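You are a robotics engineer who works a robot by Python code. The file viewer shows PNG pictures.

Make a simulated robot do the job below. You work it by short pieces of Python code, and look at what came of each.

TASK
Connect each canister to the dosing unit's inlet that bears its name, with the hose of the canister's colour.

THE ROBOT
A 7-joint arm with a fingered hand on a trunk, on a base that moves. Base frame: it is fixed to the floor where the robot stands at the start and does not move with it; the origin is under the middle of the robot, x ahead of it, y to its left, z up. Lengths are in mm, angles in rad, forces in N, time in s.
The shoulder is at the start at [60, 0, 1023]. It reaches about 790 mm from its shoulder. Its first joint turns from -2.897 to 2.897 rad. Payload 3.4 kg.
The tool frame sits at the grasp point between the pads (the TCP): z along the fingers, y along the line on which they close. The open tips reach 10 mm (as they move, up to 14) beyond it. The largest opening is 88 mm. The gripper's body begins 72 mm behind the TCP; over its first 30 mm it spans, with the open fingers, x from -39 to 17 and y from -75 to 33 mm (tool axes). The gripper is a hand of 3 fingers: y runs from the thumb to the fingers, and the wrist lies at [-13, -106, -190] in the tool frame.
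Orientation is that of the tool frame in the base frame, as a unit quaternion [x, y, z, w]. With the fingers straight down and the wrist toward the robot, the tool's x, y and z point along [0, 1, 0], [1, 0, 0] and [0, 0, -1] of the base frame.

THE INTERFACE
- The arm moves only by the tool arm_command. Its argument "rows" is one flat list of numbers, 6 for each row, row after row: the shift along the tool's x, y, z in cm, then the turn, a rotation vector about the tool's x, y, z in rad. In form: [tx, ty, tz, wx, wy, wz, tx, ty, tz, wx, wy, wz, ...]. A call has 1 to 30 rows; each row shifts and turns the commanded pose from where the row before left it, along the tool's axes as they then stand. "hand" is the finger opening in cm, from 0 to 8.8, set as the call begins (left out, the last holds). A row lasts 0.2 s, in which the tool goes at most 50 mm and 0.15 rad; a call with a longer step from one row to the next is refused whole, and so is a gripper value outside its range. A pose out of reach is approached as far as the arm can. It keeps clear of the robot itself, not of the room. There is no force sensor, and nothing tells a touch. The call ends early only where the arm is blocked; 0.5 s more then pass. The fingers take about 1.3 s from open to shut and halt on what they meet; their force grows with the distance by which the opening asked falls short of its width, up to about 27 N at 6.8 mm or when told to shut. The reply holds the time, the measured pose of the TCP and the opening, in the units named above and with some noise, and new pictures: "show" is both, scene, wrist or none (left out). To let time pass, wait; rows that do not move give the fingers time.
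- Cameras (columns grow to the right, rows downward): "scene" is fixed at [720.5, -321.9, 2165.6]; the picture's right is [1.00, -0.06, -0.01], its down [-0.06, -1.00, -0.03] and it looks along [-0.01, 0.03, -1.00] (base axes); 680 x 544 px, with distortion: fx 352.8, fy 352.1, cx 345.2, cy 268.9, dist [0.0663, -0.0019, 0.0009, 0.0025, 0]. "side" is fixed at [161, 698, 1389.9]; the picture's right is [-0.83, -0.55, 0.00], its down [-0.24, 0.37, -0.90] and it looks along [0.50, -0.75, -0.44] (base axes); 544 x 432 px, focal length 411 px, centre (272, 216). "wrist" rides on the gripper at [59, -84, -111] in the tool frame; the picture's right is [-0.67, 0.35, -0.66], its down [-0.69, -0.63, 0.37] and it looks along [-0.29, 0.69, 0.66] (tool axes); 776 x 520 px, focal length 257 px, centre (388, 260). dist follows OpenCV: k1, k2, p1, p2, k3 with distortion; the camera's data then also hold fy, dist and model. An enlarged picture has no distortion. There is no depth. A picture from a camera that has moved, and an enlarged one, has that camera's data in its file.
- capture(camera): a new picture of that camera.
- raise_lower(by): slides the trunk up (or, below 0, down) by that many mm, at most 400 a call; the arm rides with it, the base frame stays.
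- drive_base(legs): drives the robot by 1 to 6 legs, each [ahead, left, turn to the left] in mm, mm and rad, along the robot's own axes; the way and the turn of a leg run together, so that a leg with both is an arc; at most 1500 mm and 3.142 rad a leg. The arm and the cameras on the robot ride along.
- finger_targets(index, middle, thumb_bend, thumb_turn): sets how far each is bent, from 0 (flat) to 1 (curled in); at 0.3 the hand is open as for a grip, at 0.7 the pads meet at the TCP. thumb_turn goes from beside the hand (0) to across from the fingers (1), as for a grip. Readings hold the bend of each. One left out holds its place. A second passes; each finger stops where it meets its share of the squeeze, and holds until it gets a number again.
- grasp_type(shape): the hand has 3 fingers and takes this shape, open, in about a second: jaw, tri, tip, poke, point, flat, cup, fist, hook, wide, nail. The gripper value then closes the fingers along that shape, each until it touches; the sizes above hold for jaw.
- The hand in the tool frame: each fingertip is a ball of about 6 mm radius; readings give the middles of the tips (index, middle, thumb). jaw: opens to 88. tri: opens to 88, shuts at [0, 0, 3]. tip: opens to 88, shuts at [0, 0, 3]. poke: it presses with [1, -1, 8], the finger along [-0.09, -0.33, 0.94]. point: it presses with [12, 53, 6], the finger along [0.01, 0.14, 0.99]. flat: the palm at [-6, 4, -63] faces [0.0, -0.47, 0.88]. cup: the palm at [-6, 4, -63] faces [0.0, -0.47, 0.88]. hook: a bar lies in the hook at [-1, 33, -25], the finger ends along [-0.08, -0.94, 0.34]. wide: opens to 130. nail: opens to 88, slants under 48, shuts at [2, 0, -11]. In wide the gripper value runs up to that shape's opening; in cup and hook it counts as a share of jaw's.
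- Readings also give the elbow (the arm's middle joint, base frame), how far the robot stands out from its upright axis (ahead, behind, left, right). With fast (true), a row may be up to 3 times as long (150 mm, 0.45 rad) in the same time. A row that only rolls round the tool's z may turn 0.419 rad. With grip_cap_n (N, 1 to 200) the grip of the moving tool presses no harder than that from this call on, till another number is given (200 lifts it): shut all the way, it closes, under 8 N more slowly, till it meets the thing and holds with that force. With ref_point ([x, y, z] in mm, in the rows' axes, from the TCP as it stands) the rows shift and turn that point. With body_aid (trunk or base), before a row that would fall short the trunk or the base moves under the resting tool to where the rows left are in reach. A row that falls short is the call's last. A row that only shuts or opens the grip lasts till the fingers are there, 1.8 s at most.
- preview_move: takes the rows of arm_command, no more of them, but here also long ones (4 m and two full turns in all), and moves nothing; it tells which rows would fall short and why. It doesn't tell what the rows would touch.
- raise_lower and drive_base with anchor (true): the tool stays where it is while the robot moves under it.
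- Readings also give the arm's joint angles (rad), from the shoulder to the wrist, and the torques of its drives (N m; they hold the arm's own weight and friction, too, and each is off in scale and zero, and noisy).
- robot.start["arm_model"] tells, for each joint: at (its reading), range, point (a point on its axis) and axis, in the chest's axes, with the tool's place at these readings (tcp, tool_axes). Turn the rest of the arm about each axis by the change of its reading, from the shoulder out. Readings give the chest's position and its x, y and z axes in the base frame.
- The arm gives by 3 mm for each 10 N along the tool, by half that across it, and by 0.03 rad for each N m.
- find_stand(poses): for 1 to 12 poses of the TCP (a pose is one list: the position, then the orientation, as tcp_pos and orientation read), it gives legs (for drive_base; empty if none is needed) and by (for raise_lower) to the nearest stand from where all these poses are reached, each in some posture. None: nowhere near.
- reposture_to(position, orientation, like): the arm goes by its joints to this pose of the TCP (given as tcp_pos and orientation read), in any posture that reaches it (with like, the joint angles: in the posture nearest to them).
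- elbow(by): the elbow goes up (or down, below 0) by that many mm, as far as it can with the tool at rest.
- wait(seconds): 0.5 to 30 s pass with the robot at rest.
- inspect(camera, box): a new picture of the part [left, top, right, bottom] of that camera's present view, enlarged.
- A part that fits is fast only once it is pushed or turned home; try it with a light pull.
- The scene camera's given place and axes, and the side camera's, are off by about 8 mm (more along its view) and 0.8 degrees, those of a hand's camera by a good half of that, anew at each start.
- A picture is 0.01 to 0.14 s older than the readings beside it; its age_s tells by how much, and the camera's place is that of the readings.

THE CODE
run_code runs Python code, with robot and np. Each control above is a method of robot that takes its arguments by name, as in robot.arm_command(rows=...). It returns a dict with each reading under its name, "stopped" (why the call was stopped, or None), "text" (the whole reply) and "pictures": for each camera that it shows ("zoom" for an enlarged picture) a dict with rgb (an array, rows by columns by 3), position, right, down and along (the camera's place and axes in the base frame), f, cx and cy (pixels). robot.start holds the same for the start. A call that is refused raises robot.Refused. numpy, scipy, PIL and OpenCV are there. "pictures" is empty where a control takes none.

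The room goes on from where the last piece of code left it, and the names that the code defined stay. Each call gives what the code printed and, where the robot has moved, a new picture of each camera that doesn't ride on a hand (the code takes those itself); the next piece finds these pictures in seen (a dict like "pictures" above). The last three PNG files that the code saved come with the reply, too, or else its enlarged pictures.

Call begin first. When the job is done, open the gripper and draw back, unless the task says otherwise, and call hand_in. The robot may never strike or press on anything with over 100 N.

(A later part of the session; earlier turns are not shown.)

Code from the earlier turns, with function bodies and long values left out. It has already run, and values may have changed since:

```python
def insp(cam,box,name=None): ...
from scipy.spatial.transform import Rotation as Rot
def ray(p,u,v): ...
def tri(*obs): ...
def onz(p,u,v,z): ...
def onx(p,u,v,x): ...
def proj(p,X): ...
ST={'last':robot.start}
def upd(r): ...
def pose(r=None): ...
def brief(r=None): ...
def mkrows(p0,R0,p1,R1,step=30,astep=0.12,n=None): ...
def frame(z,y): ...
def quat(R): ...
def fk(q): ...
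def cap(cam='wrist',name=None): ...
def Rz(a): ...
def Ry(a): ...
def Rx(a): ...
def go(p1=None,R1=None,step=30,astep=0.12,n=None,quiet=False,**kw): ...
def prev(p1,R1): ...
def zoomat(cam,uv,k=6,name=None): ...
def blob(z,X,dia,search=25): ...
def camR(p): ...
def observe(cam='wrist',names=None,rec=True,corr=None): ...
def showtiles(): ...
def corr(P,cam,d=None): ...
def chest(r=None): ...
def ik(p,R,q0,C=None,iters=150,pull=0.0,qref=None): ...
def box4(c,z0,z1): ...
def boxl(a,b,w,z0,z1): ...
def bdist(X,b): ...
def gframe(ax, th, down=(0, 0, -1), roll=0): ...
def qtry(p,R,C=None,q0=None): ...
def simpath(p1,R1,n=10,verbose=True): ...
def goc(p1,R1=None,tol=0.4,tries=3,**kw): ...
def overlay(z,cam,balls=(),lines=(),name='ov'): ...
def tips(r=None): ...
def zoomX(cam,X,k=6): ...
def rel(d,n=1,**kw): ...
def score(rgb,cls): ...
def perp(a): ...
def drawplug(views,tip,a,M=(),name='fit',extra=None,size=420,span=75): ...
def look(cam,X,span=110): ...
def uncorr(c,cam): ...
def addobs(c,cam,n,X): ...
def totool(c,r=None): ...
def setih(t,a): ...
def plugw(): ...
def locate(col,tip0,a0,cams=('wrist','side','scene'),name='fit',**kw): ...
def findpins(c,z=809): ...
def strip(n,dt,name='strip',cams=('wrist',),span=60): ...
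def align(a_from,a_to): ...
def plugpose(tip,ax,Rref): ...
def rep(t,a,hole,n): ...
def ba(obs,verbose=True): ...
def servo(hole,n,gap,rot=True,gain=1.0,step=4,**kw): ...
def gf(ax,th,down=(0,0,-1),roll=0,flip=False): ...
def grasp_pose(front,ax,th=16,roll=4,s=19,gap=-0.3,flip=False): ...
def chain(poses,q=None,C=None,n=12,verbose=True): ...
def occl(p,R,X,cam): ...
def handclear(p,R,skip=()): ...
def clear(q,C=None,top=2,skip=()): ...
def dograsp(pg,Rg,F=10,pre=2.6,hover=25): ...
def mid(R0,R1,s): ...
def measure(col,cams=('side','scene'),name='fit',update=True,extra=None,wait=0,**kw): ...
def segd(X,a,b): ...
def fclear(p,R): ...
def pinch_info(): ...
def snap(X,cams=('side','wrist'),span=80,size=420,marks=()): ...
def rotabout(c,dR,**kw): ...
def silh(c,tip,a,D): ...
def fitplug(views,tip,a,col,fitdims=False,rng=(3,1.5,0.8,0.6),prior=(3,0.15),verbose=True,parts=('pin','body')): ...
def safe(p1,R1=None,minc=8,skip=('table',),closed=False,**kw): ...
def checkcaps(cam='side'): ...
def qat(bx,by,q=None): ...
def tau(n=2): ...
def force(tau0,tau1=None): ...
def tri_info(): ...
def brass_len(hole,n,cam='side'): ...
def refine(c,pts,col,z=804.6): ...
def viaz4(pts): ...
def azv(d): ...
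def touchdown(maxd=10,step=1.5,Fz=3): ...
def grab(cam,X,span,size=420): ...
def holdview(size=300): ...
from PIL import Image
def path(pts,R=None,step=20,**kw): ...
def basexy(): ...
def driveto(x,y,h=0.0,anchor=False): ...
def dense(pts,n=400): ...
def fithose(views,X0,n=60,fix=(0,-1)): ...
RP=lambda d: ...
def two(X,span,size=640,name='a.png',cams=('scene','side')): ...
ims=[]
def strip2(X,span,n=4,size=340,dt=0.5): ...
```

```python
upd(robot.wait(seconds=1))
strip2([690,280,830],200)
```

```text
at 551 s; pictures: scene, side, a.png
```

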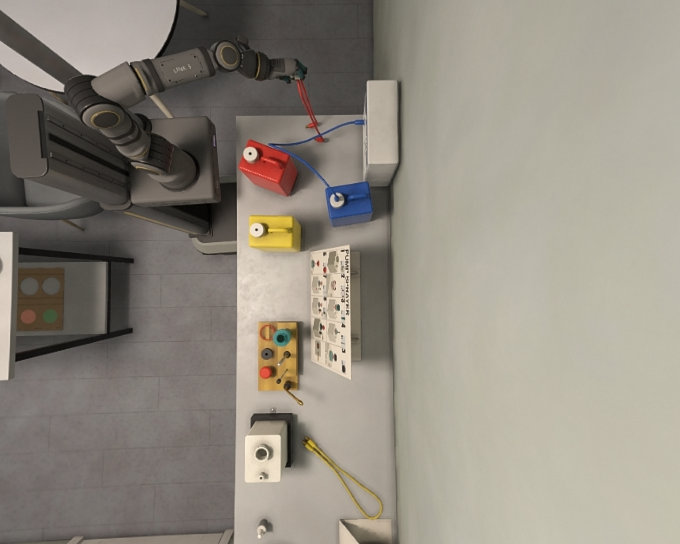

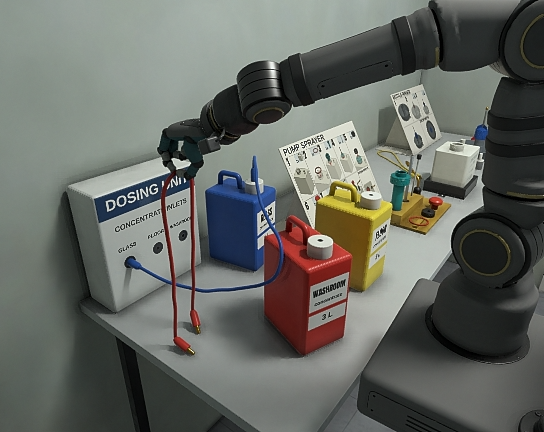

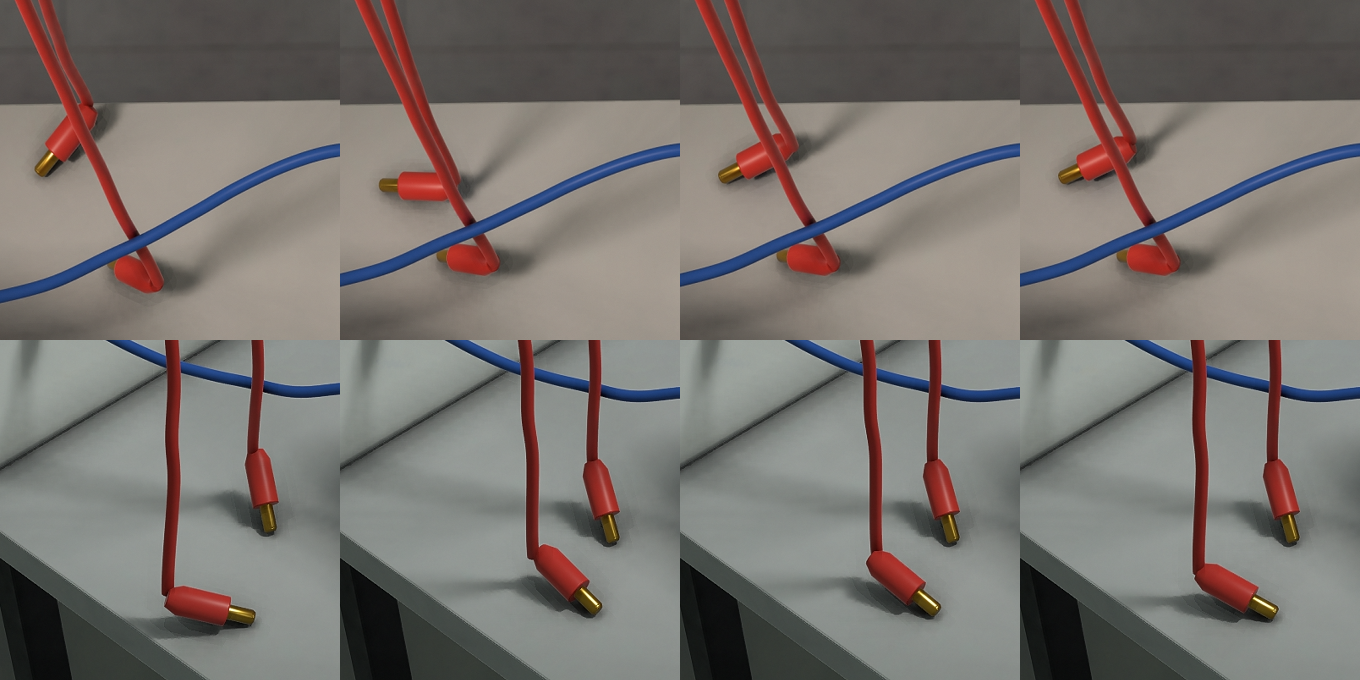

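```python
path([([600,270,1140],RP(20)),([560,268,1120],RP(20)),([510,266,1085],RP(20))],step=8)
upd(robot.wait(seconds=1))
strip2([650,270,830],260)
```

```text
t 557.4 p [ 510.9  268.2 1085.2] w 0.5 stop None q [0.22, -0.5, 0.8, 2.46, -0.82, 0.28, 1.39] elb [75.2, 151.0, 1348.2]
   err [0.9 2.2 0.2]
at 561 s; pictures: scene, side, a.png
```

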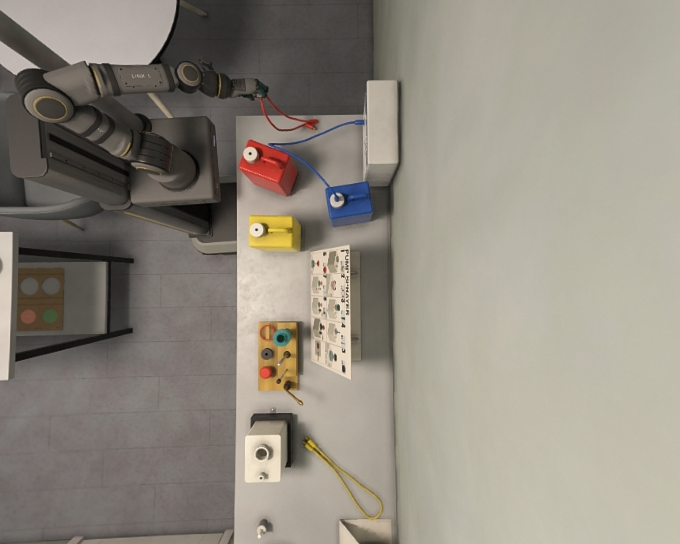

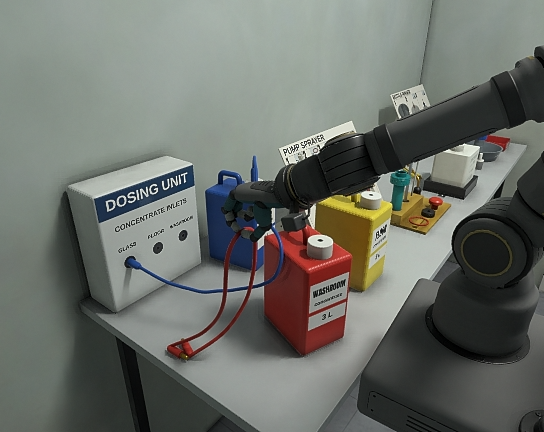

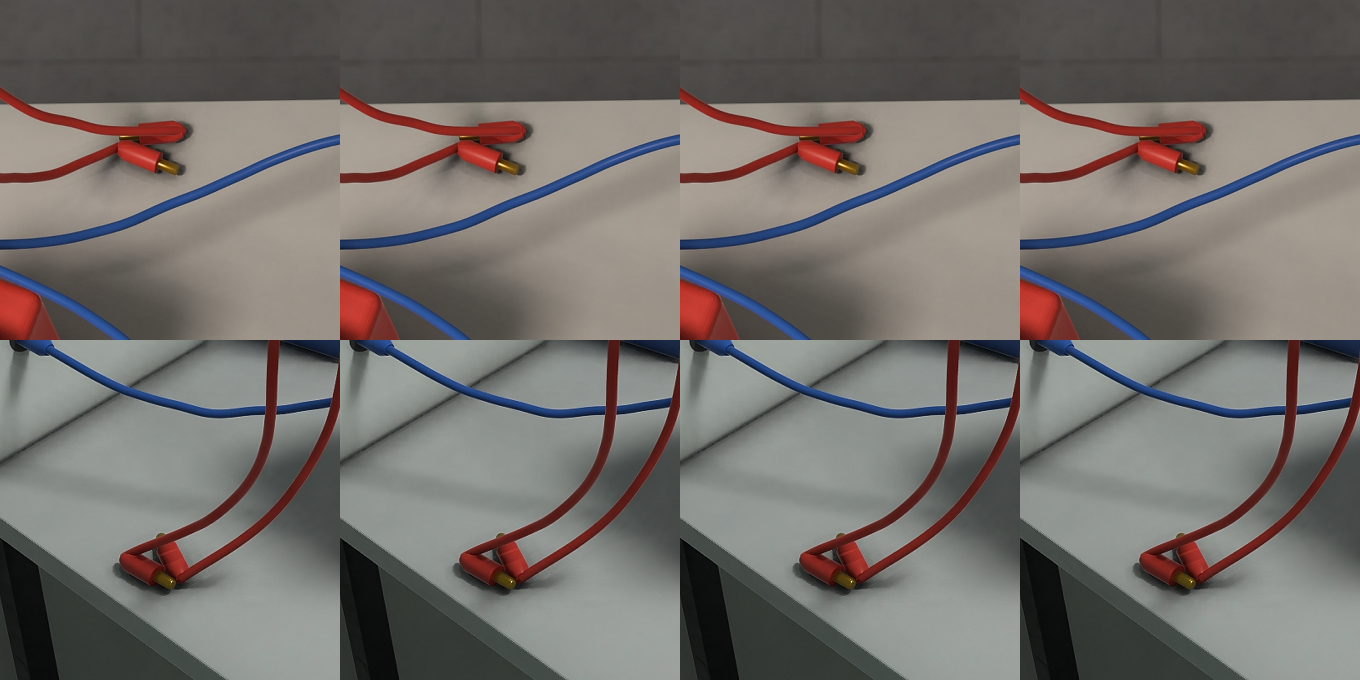

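```python
driveto(-40,0,anchor=True)
chain([([450,262,1020],RP(14)),([400,260,950],RP(8)),([350,260,870],RP(2)),([322,260,812],RP(0))])
two([520,260,880],480)
```

```text
[-152.50489526330156, -102.29519500313502, -0.002] -> [-42.4  -2.2   0. ] None
t 565.0 p [ 505.3  268.5 1085.5] w 0.4 stop None q [1.78, -0.48, 2.27, 1.7, -0.66, 0.36, 1.25] elb [67.9, 133.6, 1329.9]
[1.61, -0.49, 2.18, 1.93, -0.71, 0.29, 1.4] fail 0 minj6 0.29 maxstep 0.02 worst (83, 'red', 'h(0, -32, -15)', 1.0) end [(83, 'red', 'h(0, -32, -15)'), (105, 'capR', 'h(-10, 32, -15)')]
[1.54, -0.57, 2.2, 2.08, -0.67, 0.19, 1.51] fail 0 minj6 0.19 maxstep 0.01 worst (61, 'red', 'h(-12, 42, -35)', 0.83) end [(61, 'red', 'h(-12, 42, -35)'), (94, 'capR', 'h(-14, 30, -72)')]
[1.52, -0.74, 2.29, 2.16, -0.59, 0.07, 1.62] fail 0 minj6 0.07 maxstep 0.02 worst (61, 'red', 'h(-12, 42, -35)', 0.08) end [(75, 'table', 'h(-10, 32, -15)'), (77, 'red', 'h(-12, 42, -35)')]
[1.47, -0.94, 2.34, 2.16, -0.5, -0.05, 1.72] fail 0 minj6 0.00 maxstep 0.02 worst (16, 'table', 'h(-10, 32, -15)', 1.0) end [(16, 'table', 'h(-10, 32, -15)'), (95, 'red', 'h(-12, 42, -35)')]
at 565 s; pictures: scene, side, a.png
```

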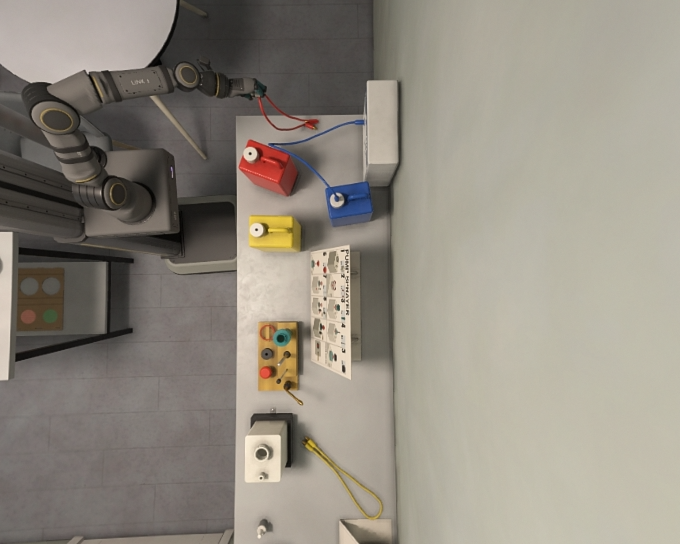

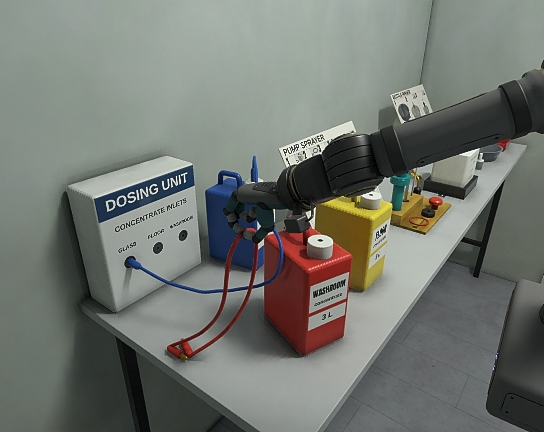

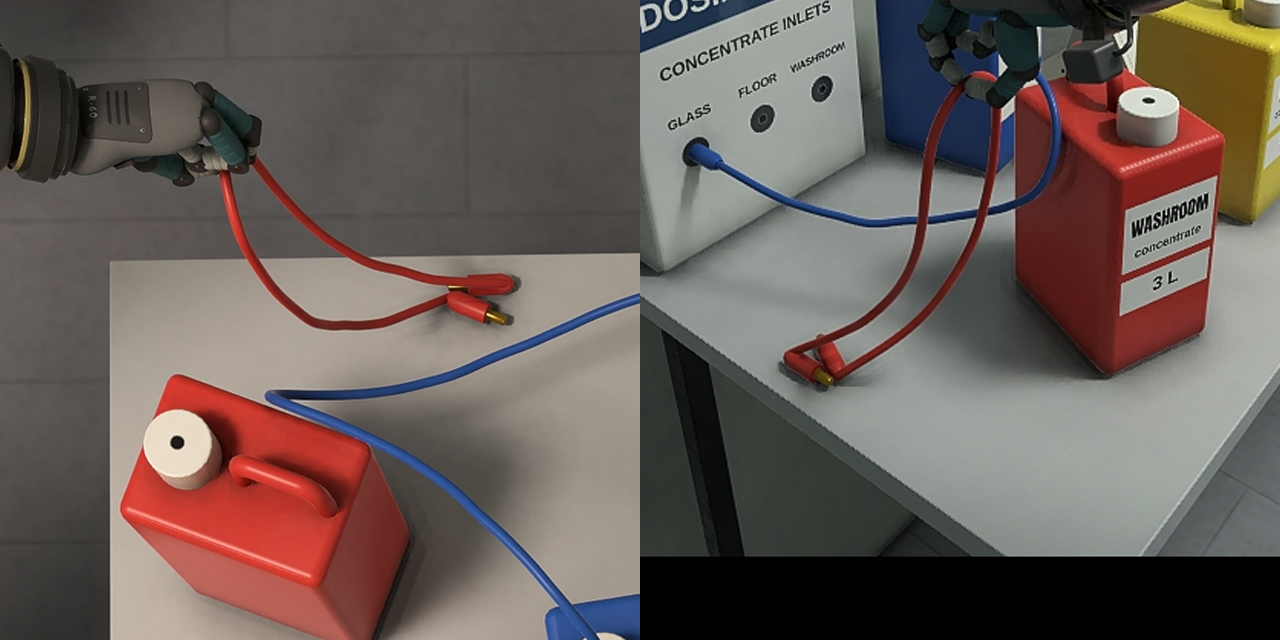

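```python
path([([450,262,1020],RP(15)),([395,258,950],RP(12))],step=9)
upd(robot.wait(seconds=0.5))
two([520,260,850],480)
```

```text
t 569.4 p [395.2 257.3 951.3] w 0.4 stop None q [1.36, -0.69, 2.03, 2.14, -0.63, 0.11, 1.58] elb [8.9, 180.1, 1298.2]
   err [ 0.2 -0.7  1.3]
at 570 s; pictures: scene, side, a.png
```

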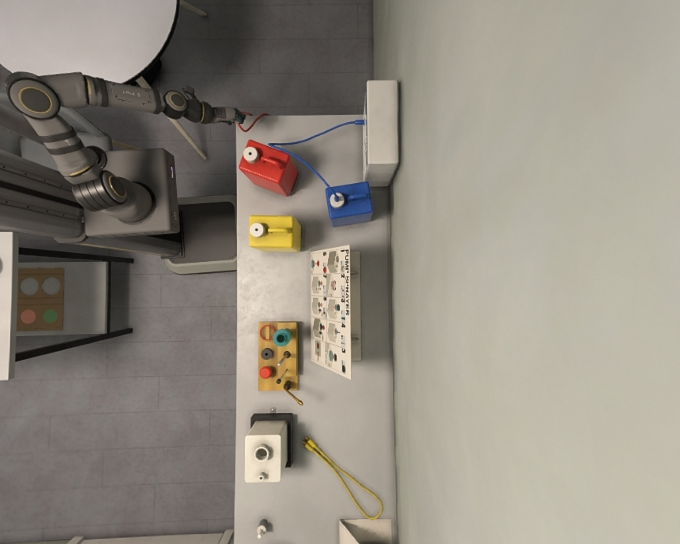

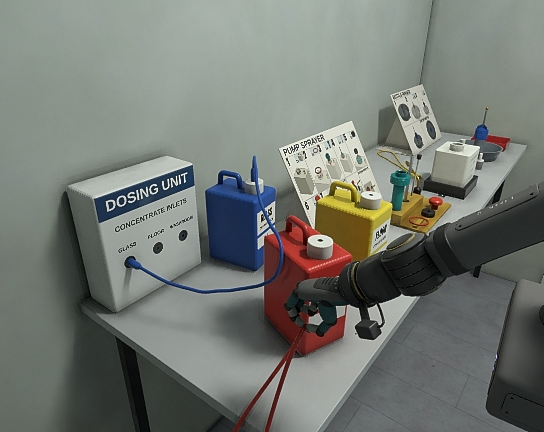

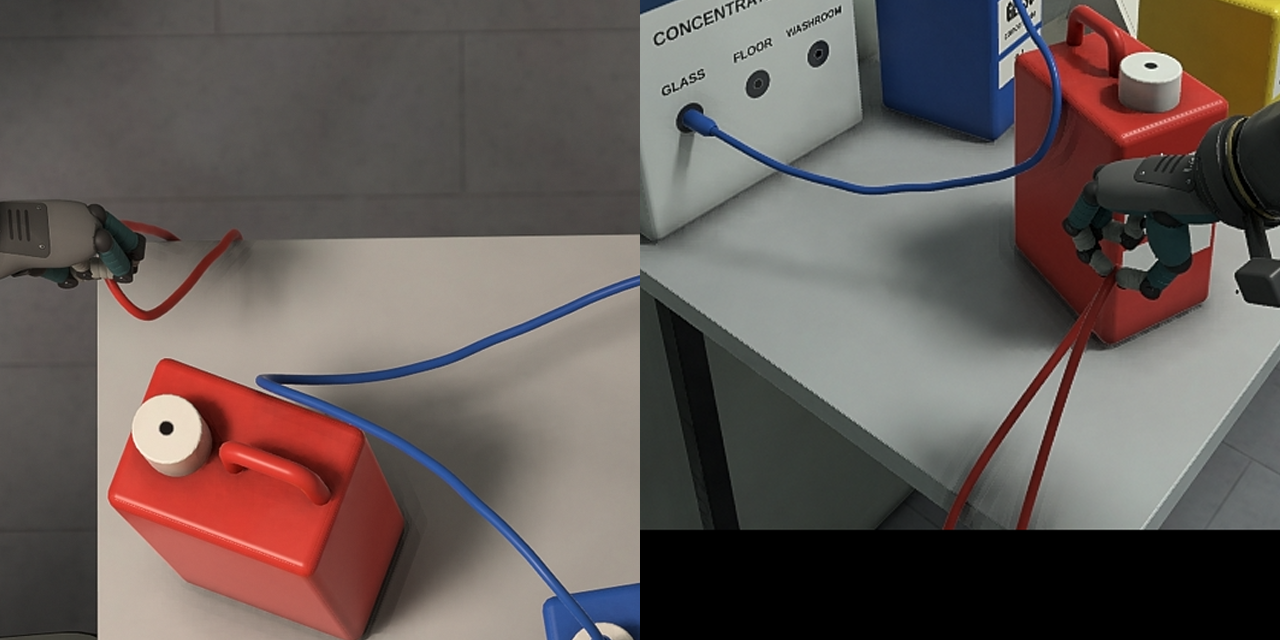

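```python
path([([410,320,1020],RP(15)),([420,370,1130],RP(20)),([430,370,1260],RP(20))],step=10)
upd(robot.wait(seconds=1))
two([450,330,1000],600)
print(ST['last']['joint angles'])
```

```text
t 581.5 p [ 430.2  367.7 1260.3] w 0.5 stop None q [1.62, -0.51, 2.2, 1.09, -0.31, 1.0, 0.89] elb [48.7, 142.0, 1325.5]
   err [ 0.2 -2.3  0.3]
[1.616, -0.508, 2.206, 1.089, -0.311, 1.002, 0.892]
at 583 s; pictures: scene, side, a.png
```

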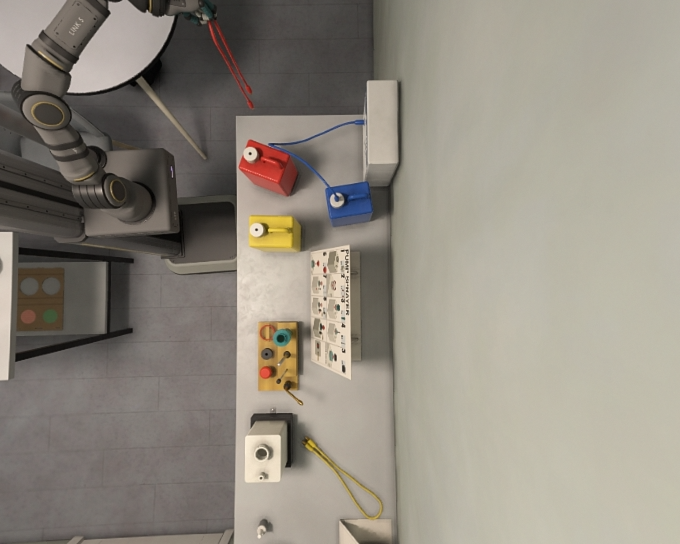

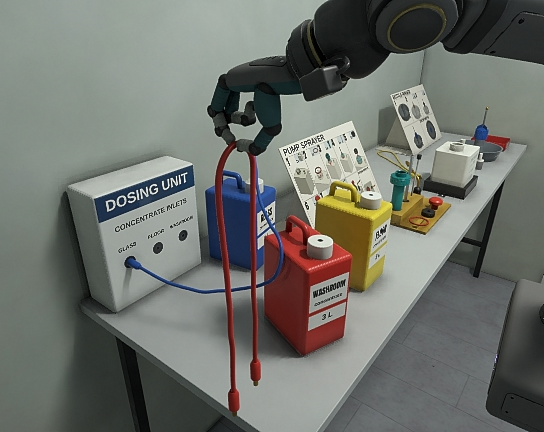

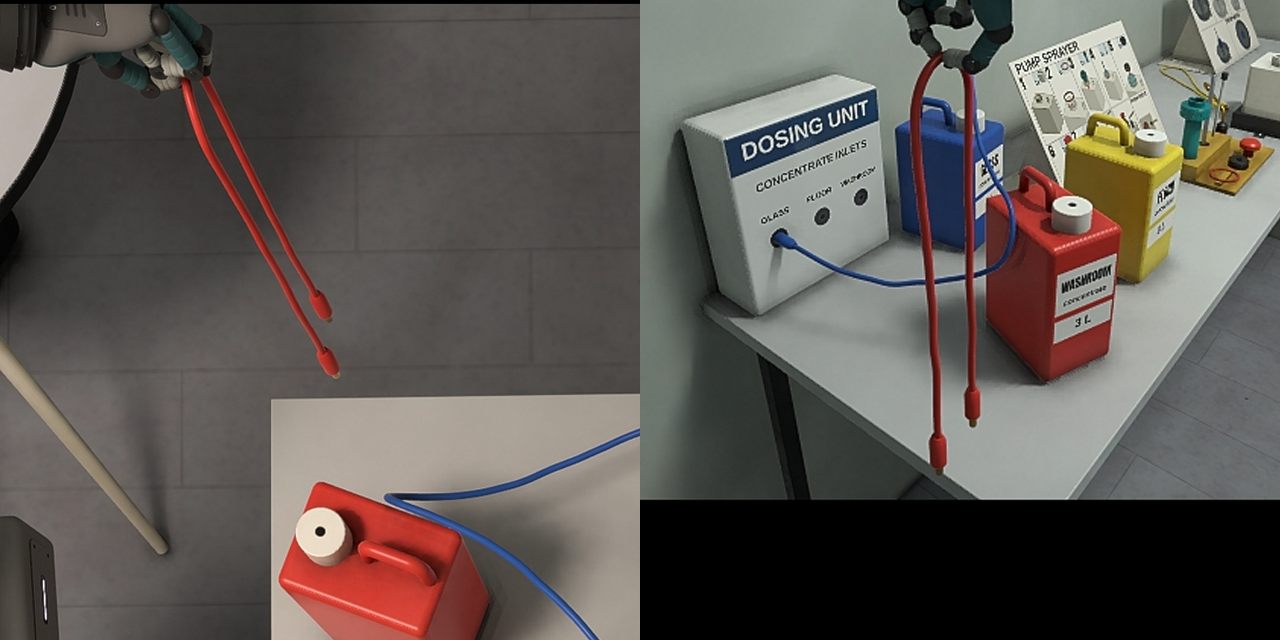

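```python
def smooth(p1,R1=None,T=3.0,**kw):
    p0,R0=pose();R1=R0 if R1 is None else R1;n=int(round(T/0.2));rv=Rot.from_matrix(R0.T@R1).as_rotvec();rows=[];pa,Ra=p0,R0
    for u in np.linspace(0,1,n+1)[1:]:
        s=u**3*(10-15*u+6*u*u);pb=p0+(np.array(p1,float)-p0)*s;Rb=R0@Rot.from_rotvec(rv*s).as_matrix()
        rows+=list(Ra.T@(pb-pa)/10)+list(Rot.from_matrix(Ra.T@Rb).as_rotvec());pa,Ra=pb,Rb
    r=upd(robot.arm_command(rows=[float(x) for x in rows],**kw));brief();return r
smooth([480,300,1275],RP(20),3)
driveto(112,100,anchor=True)
smooth([700,285,1250],RP(22),5)
smooth([757,283,1212],RP(22),4)
upd(robot.wait(seconds=15))
strip2([757,283,835],150)
```

```text
t 589.5 p [ 479.6  301.2 1274.8] w 0.5 stop None q [1.74, -0.42, 2.18, 1.15, -0.24, 0.9, 0.72] elb [61.4, 121.5, 1339.2]
[155.01091382873403, 101.01740738100929, -0.007] -> [109.2 105.5  -0. ] None
t 593.9 p [ 479.   303.1 1273.9] w 0.5 stop None q [1.28, 0.56, 2.54, 1.91, -1.26, 1.41, 1.31] elb [222.9, -2.0, 1345.3]
t 599.1 p [ 699.8  284.  1251.8] w 0.5 stop None q [0.56, 0.58, 1.48, 1.39, -1.42, 1.03, 1.04] elb [311.9, 53.1, 1324.8]
t 603.2 p [ 756.3  283.7 1210.8] w 0.5 stop None q [0.36, 0.76, 1.32, 1.21, -1.54, 0.98, 1.0] elb [354.1, 69.4, 1290.0]
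at 620 s; pictures: scene, side, a.png
```

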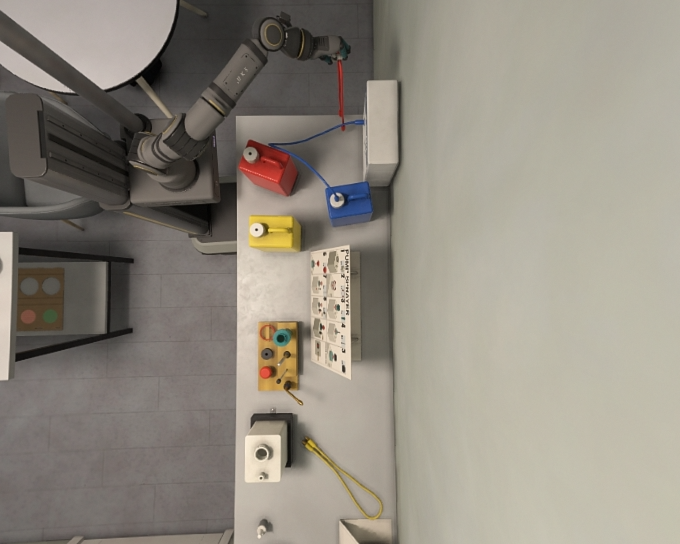

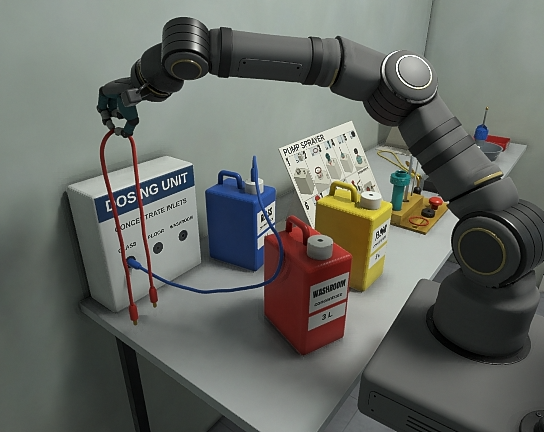

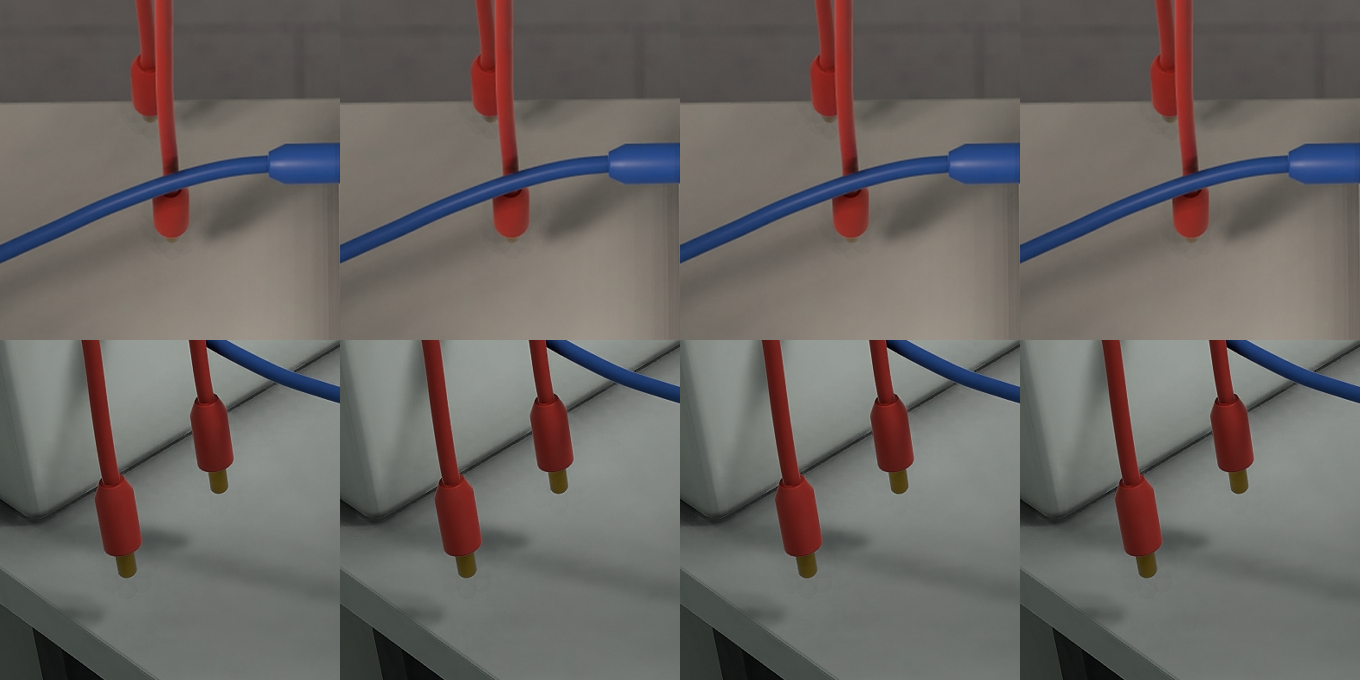

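```python
smooth([756,276,1204],RP(22),2)
P_=[(750,275,1200),(740,274,1196),(725,272,1191),(705,270,1183),(682,267,1172),(658,264,1160),(634,261,1147),(610,258,1134),(586,255,1120),(562,252,1105),(540,250,1092),(525,249,1082),(518,248,1077)]
path([list(p) for p in P_],RP(22),step=40)
upd(robot.wait(seconds=1.5))
two([620,260,850],400);print(ST['last']['joint angles'])
```

```text
t 622.8 p [ 756.3  274.1 1203. ] w 0.5 stop None q [0.4, 0.74, 1.32, 1.27, -1.55, 0.95, 1.03] elb [352.7, 62.0, 1292.8]
t 625.9 p [ 518.1  248.3 1079. ] w 0.5 stop None q [1.39, 0.62, 2.19, 2.51, -1.75, 1.01, 1.83] elb [221.3, -24.9, 1335.7]
   err [0.1 0.3 2. ]
[1.391, 0.621, 2.194, 2.51, -1.752, 1.016, 1.827]
at 628 s; pictures: scene, side, a.png
```

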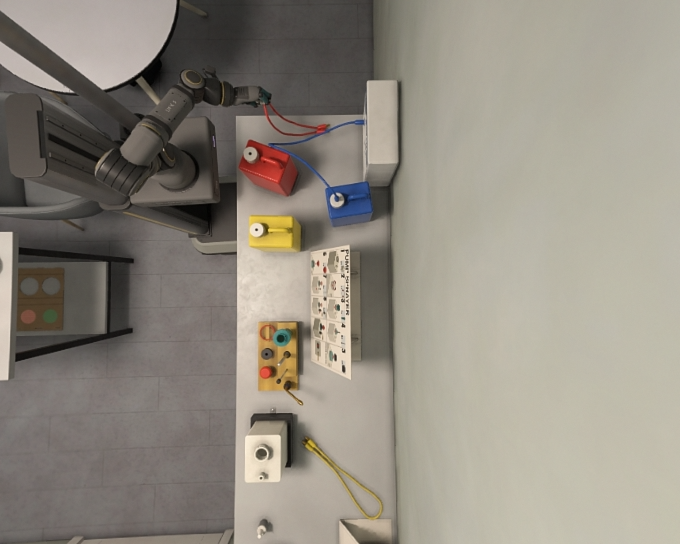

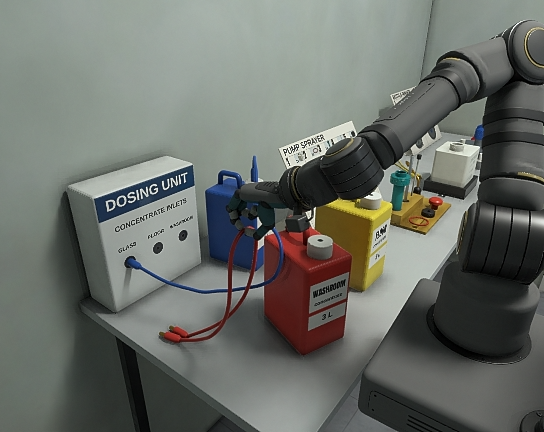

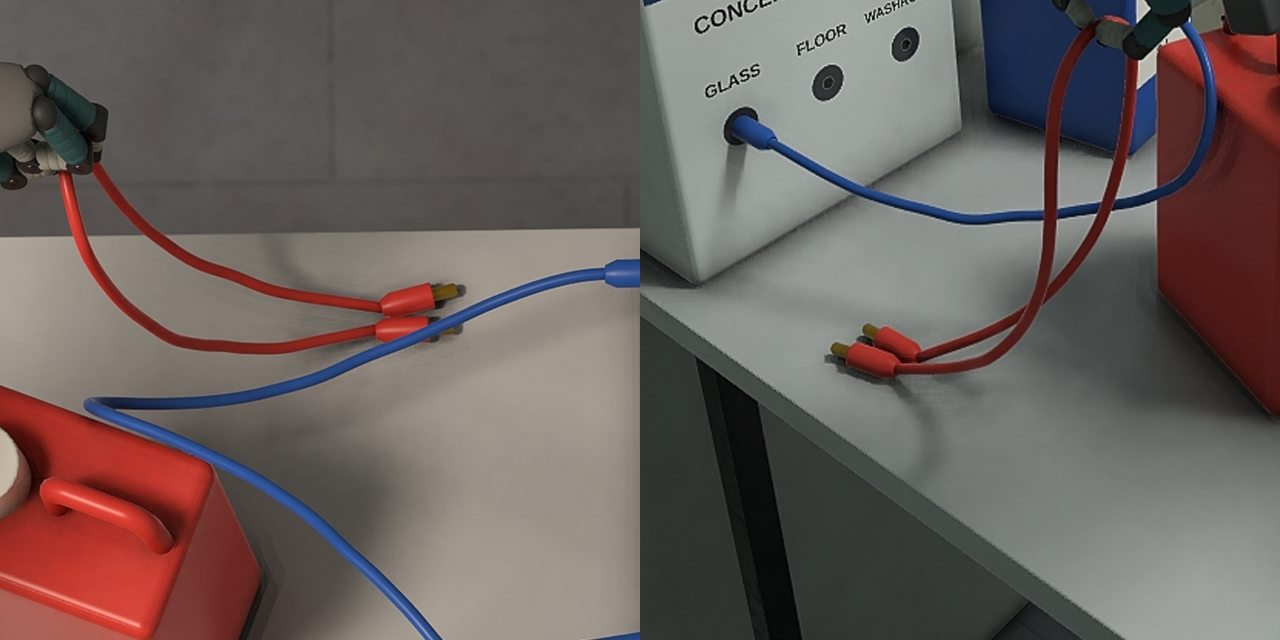

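```python
driveto(-40,0,anchor=True)
chain([([460,244,1050],RP(20)),([410,238,1015],RP(18)),([348,234,950],RP(14)),([315,232,880],RP(12)),([300,230,812],RP(10))])
path([([460,244,1050],RP(20)),([410,238,1015],RP(18)),([348,234,950],RP(14))],step=10)
upd(robot.wait(seconds=0.5))
two([520,260,850],480)
```

```text
[-148.14447430895817, -106.83760916326435, 0.009] -> [53.6 62.   0. ] None
t 629.9 p [ 519.7  248.8 1078.8] w 0.5 stop None q [1.06, 0.25, 1.77, 2.24, -1.67, 0.74, 1.88] elb [167.1, 28.1, 1364.2]
[1.18, 0.39, 2.03, 2.45, -1.73, 0.93, 2.0] fail 0 minj6 0.76 maxstep 0.03 worst (77, 'red', 'h(0, -32, -15)', 1.0) end [(77, 'red', 'h(0, -32, -15)'), (98, 'capR', 'h(0, -32, -15)')]
[1.18, 0.43, 2.11, 2.55, -1.73, 1.01, 2.14] fail 6 minj6 0.94 maxstep 0.01 worst (69, 'red', 'h(-10, 32, -15)', 0.58) end [(78, 'red', 'h(-10, 32, -15)'), (94, 'capR', 'h(-10, 32, -15)')]
[1.06, 0.35, 2.11, 2.55, -1.71, 1.01, 2.42] fail 12 minj6 1.01 maxstep 0.02 worst (80, 'red', 'h(-10, 32, -15)', 0.08) end [(100, 'red', 'h(-10, 32, -15)'), (123, 'capR', 'h(-12, 42, -35)')]
[0.86, -0.29, 2.15, 2.55, -1.68, 0.59, 2.97] fail 12 minj6 0.59 maxstep 0.07 worst (102, 'red', 'h(-10, 32, -15)', 0.08) end [(154, 'table', 'h(0, -32, -15)'), (163, 'red', 'h(-12, 42, -35)')]
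[1.41, -0.66, 2.55, 2.55, -1.95, 0.64, 2.98] fail 12 minj6 0.63 maxstep 0.34 worst (53, 'table', 'h(0, -32, -15)', 1.0) end [(53, 'table', 'h(0, -32, -15)'), (69, 'red', 'h(-10, 32, -15)')]
t 632.8 p [ 424.3  239.2 1025.8] w 0.5 stop None q [1.18, 0.42, 2.08, 2.56, -1.74, 0.98, 2.1] elb [171.8, -9.2, 1354.8]
   err [76.3  5.2 75.8]
at 634 s; pictures: scene, side, a.png
```

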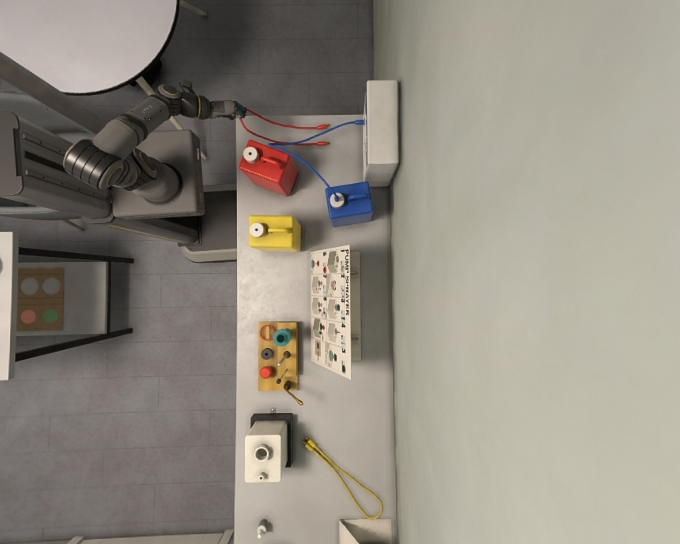

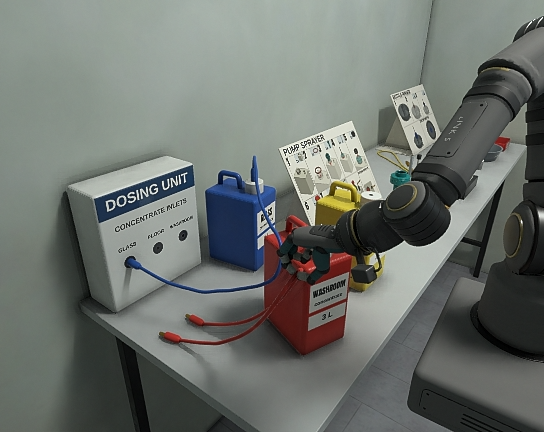

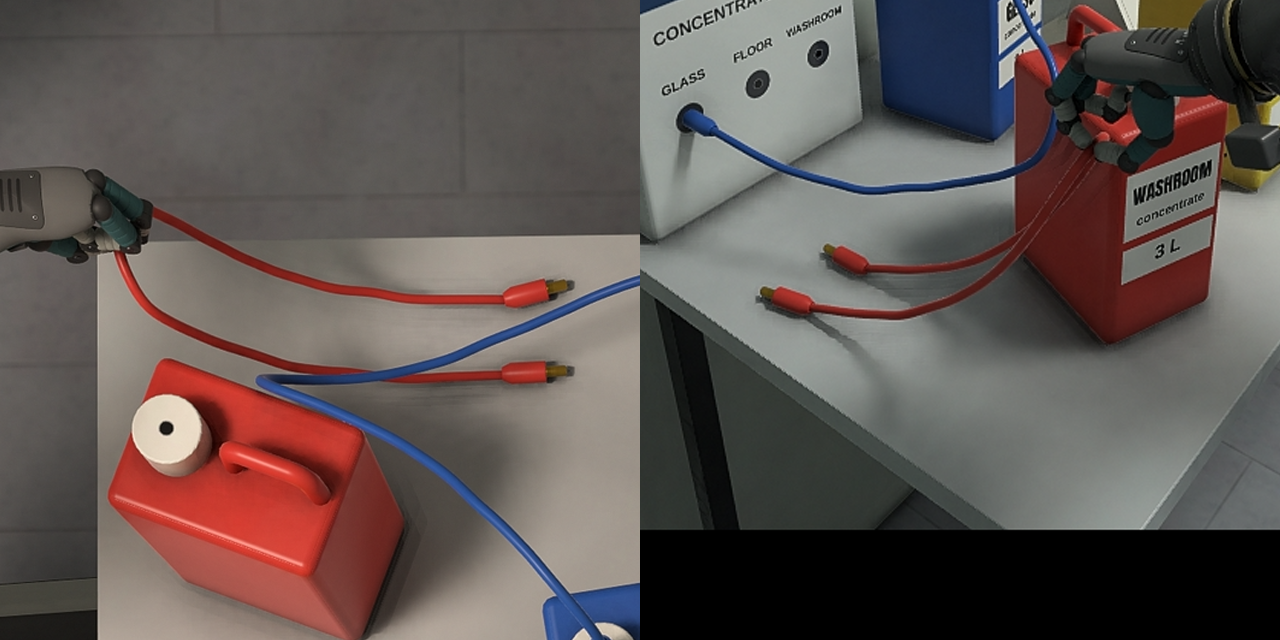

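```python
r=driveto(-45,0,anchor=True);print(r['text'][:400])
chain([([380,236,985],RP(16)),([350,234,950],RP(14)),([320,232,880],RP(12)),([306,230,812],RP(10))])
```

```text
[-98.86195058967078, -61.901169016469254, -0.001] -> [-46.5  -0.3  -0. ] None
t 637.3 p [ 425.2  240.2 1027.1] w 0.5 stop None q [1.41, -0.41, 2.04, 2.1, -1.21, 0.3, 1.89] elb [27.7, 119.5, 1342.5]
clock: 637.3
tcp_pos: [425.2, 240.2, 1027.1]
orientation: [0.699, 0.697, 0.112, 0.112]
width: 0.5
shape: nail
bend: [0.75, 1.0, 0.5, 1.0]
fingertips: [[2.8, 6.3, -9.5], [-6.1, -2.1, -48.5], [1.9, -10.2, -10.9]]
joint angles: [1.408, -0.408, 2.039, 2.103, -1.206, 0.297, 1.894]
joint torques: [0.75, 5.23, -3.2, -5.96, -0.06, 0.17, 0.19]
elbow: [27.7, 119.5, 1342.5]
trunk travel left (down, up): [-58
[1.21, -0.49, 1.93, 2.26, -1.33, 0.24, 2.16] fail 0 minj6 0.24 maxstep 0.02 worst (49, 'red', 'h(-10, 32, -15)', 0.58) end [(51, 'red', 'h(-10, 32, -15)'), (75, 'capR', 'h(-12, 42, -35)')]
[1.12, -0.63, 1.91, 2.34, -1.38, 0.15, 2.38] fail 0 minj6 0.15 maxstep 0.02 worst (52, 'red', 'h(-10, 32, -15)', 0.08) end [(64, 'red', 'h(-12, 42, -35)'), (82, 'capR', 'h(-12, 42, -35)')]
[0.98, -1.17, 1.93, 2.38, -1.12, -0.22, 2.56] fail 0 minj6 0.01 maxstep 0.08 worst (66, 'red', 'h(-12, 42, -35)', 0.08) end [(87, 'red', 'h(-12, 42, -35)'), (90, 'table', 'h(10, 32, -15)')]
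[0.98, -1.42, 2.08, 2.31, -0.87, -0.31, 2.59] fail 0 minj6 0.23 maxstep 0.03 worst (23, 'table', 'h(-10, 32, -15)', 1.0) end [(23, 'table', 'h(-10, 32, -15)'), (98, 'red', 'h(-12, 42, -35)')]
at 637 s; pictures: scene, side
```

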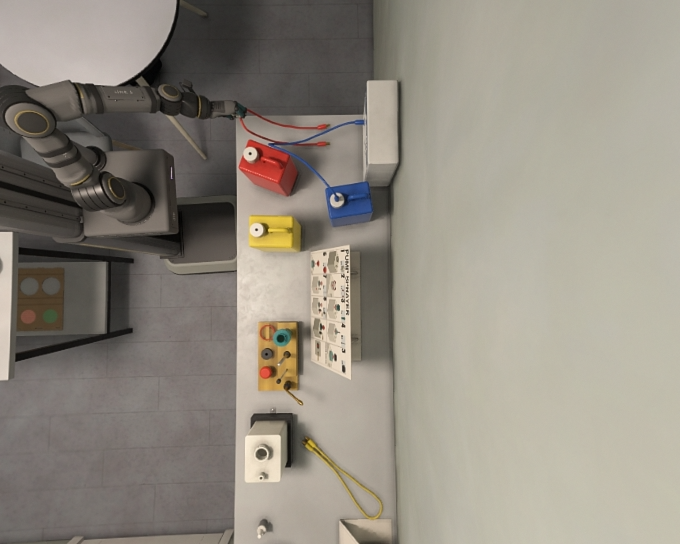

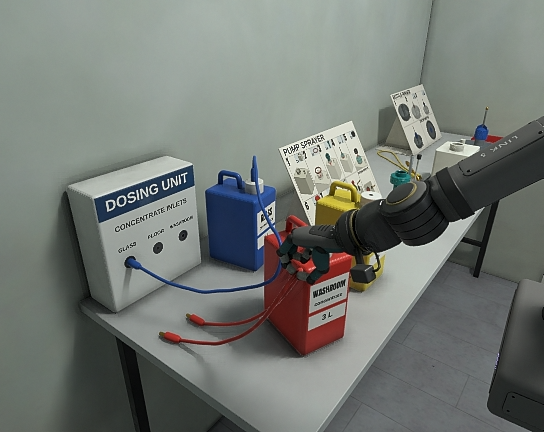

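```python
path([([385,243,990],RP(15)),([354,246,950],RP(12)),([326,250,885],RP(8))],step=9)
upd(robot.wait(seconds=0.5))
two([520,260,850],480)
```

```text
t 642.1 p [326.7 248.8 884.9] w 0.5 stop None q [1.22, -0.84, 2.09, 2.28, -1.26, 0.02, 2.45] elb [-29.2, 202.8, 1269.8]
   err [ 0.7 -1.2 -0.1]
at 643 s; pictures: scene, side, a.png
```

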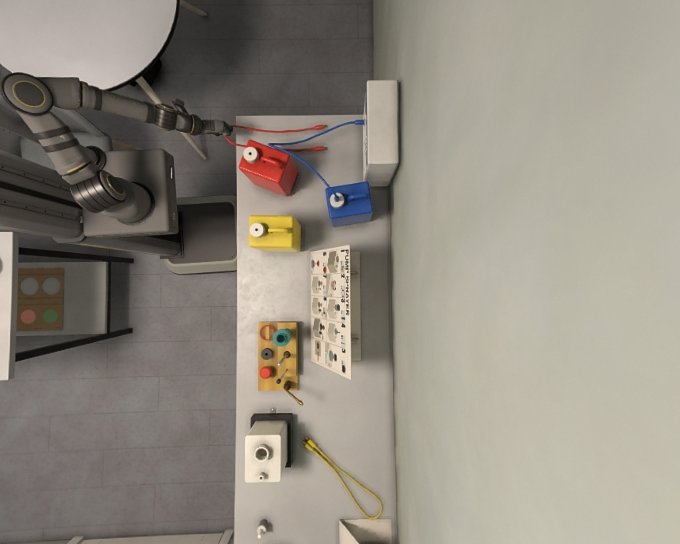

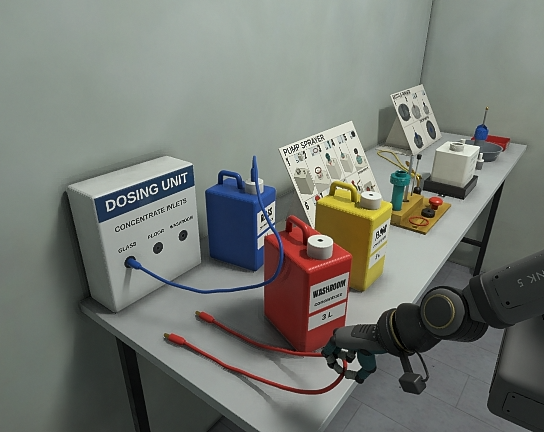

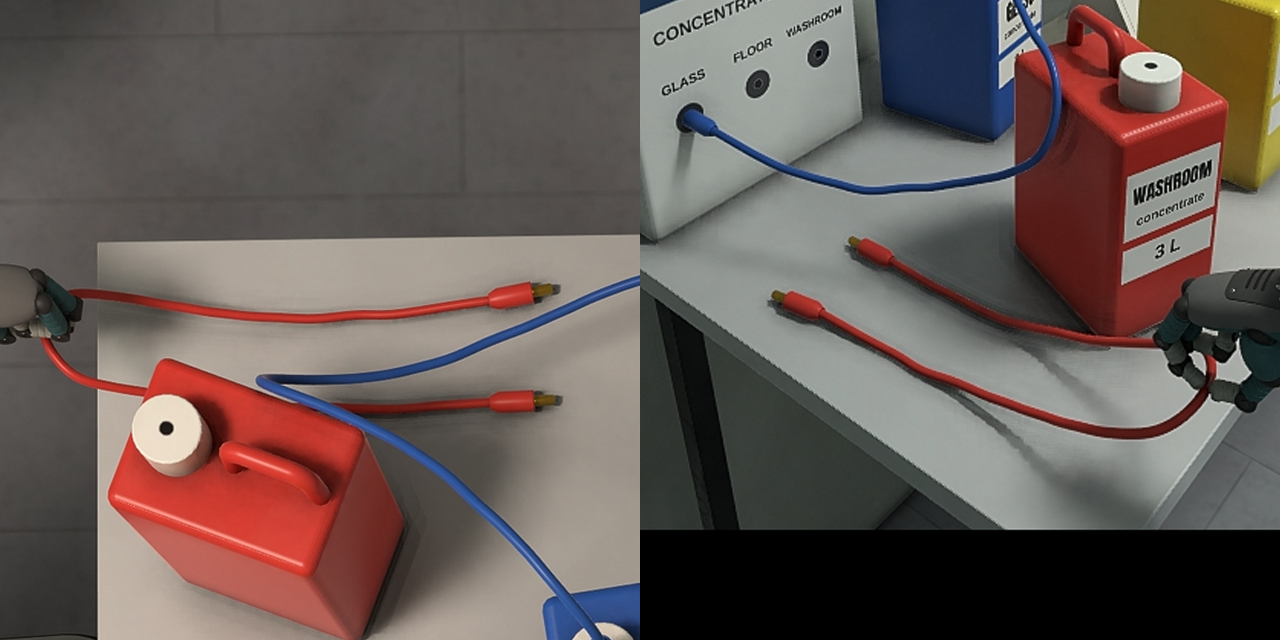

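```python
path([([320,252,840],RP(6)),([320,253,803],RP(4))],step=6)
print(tips())
upd(robot.arm_command(rows=[0]*18,hand=2.6))
two([400,260,830],300,name='b.png')
path([([318,253,850],RP(4)),([318,260,940],RP(4))],step=8)
two([520,260,850],480);print(ST['last']['joint angles'])
```

```text
t 646.0 p [318.8 254.4 802.6] w 0.5 stop None q [1.24, -1.2, 2.18, 2.17, -0.96, -0.2, 2.42] elb [-36.7, 247.2, 1184.0]
   err [-1.2  1.4 -0.4]
[array([324.4, 257.2, 812.5]), array([313.3, 248.3, 850.8]), array([307.9, 256.3, 812.8])]
t 651.6 p [318.6 258.7 938.6] w 26.0 stop None q [1.38, -0.39, 2.25, 2.26, -0.97, 0.34, 1.85] elb [19.3, 120.3, 1342.9]
   err [ 0.6 -1.3 -1.4]
[1.377, -0.389, 2.251, 2.258, -0.967, 0.335, 1.852]
at 652 s; pictures: scene, side, b.png, a.png
```

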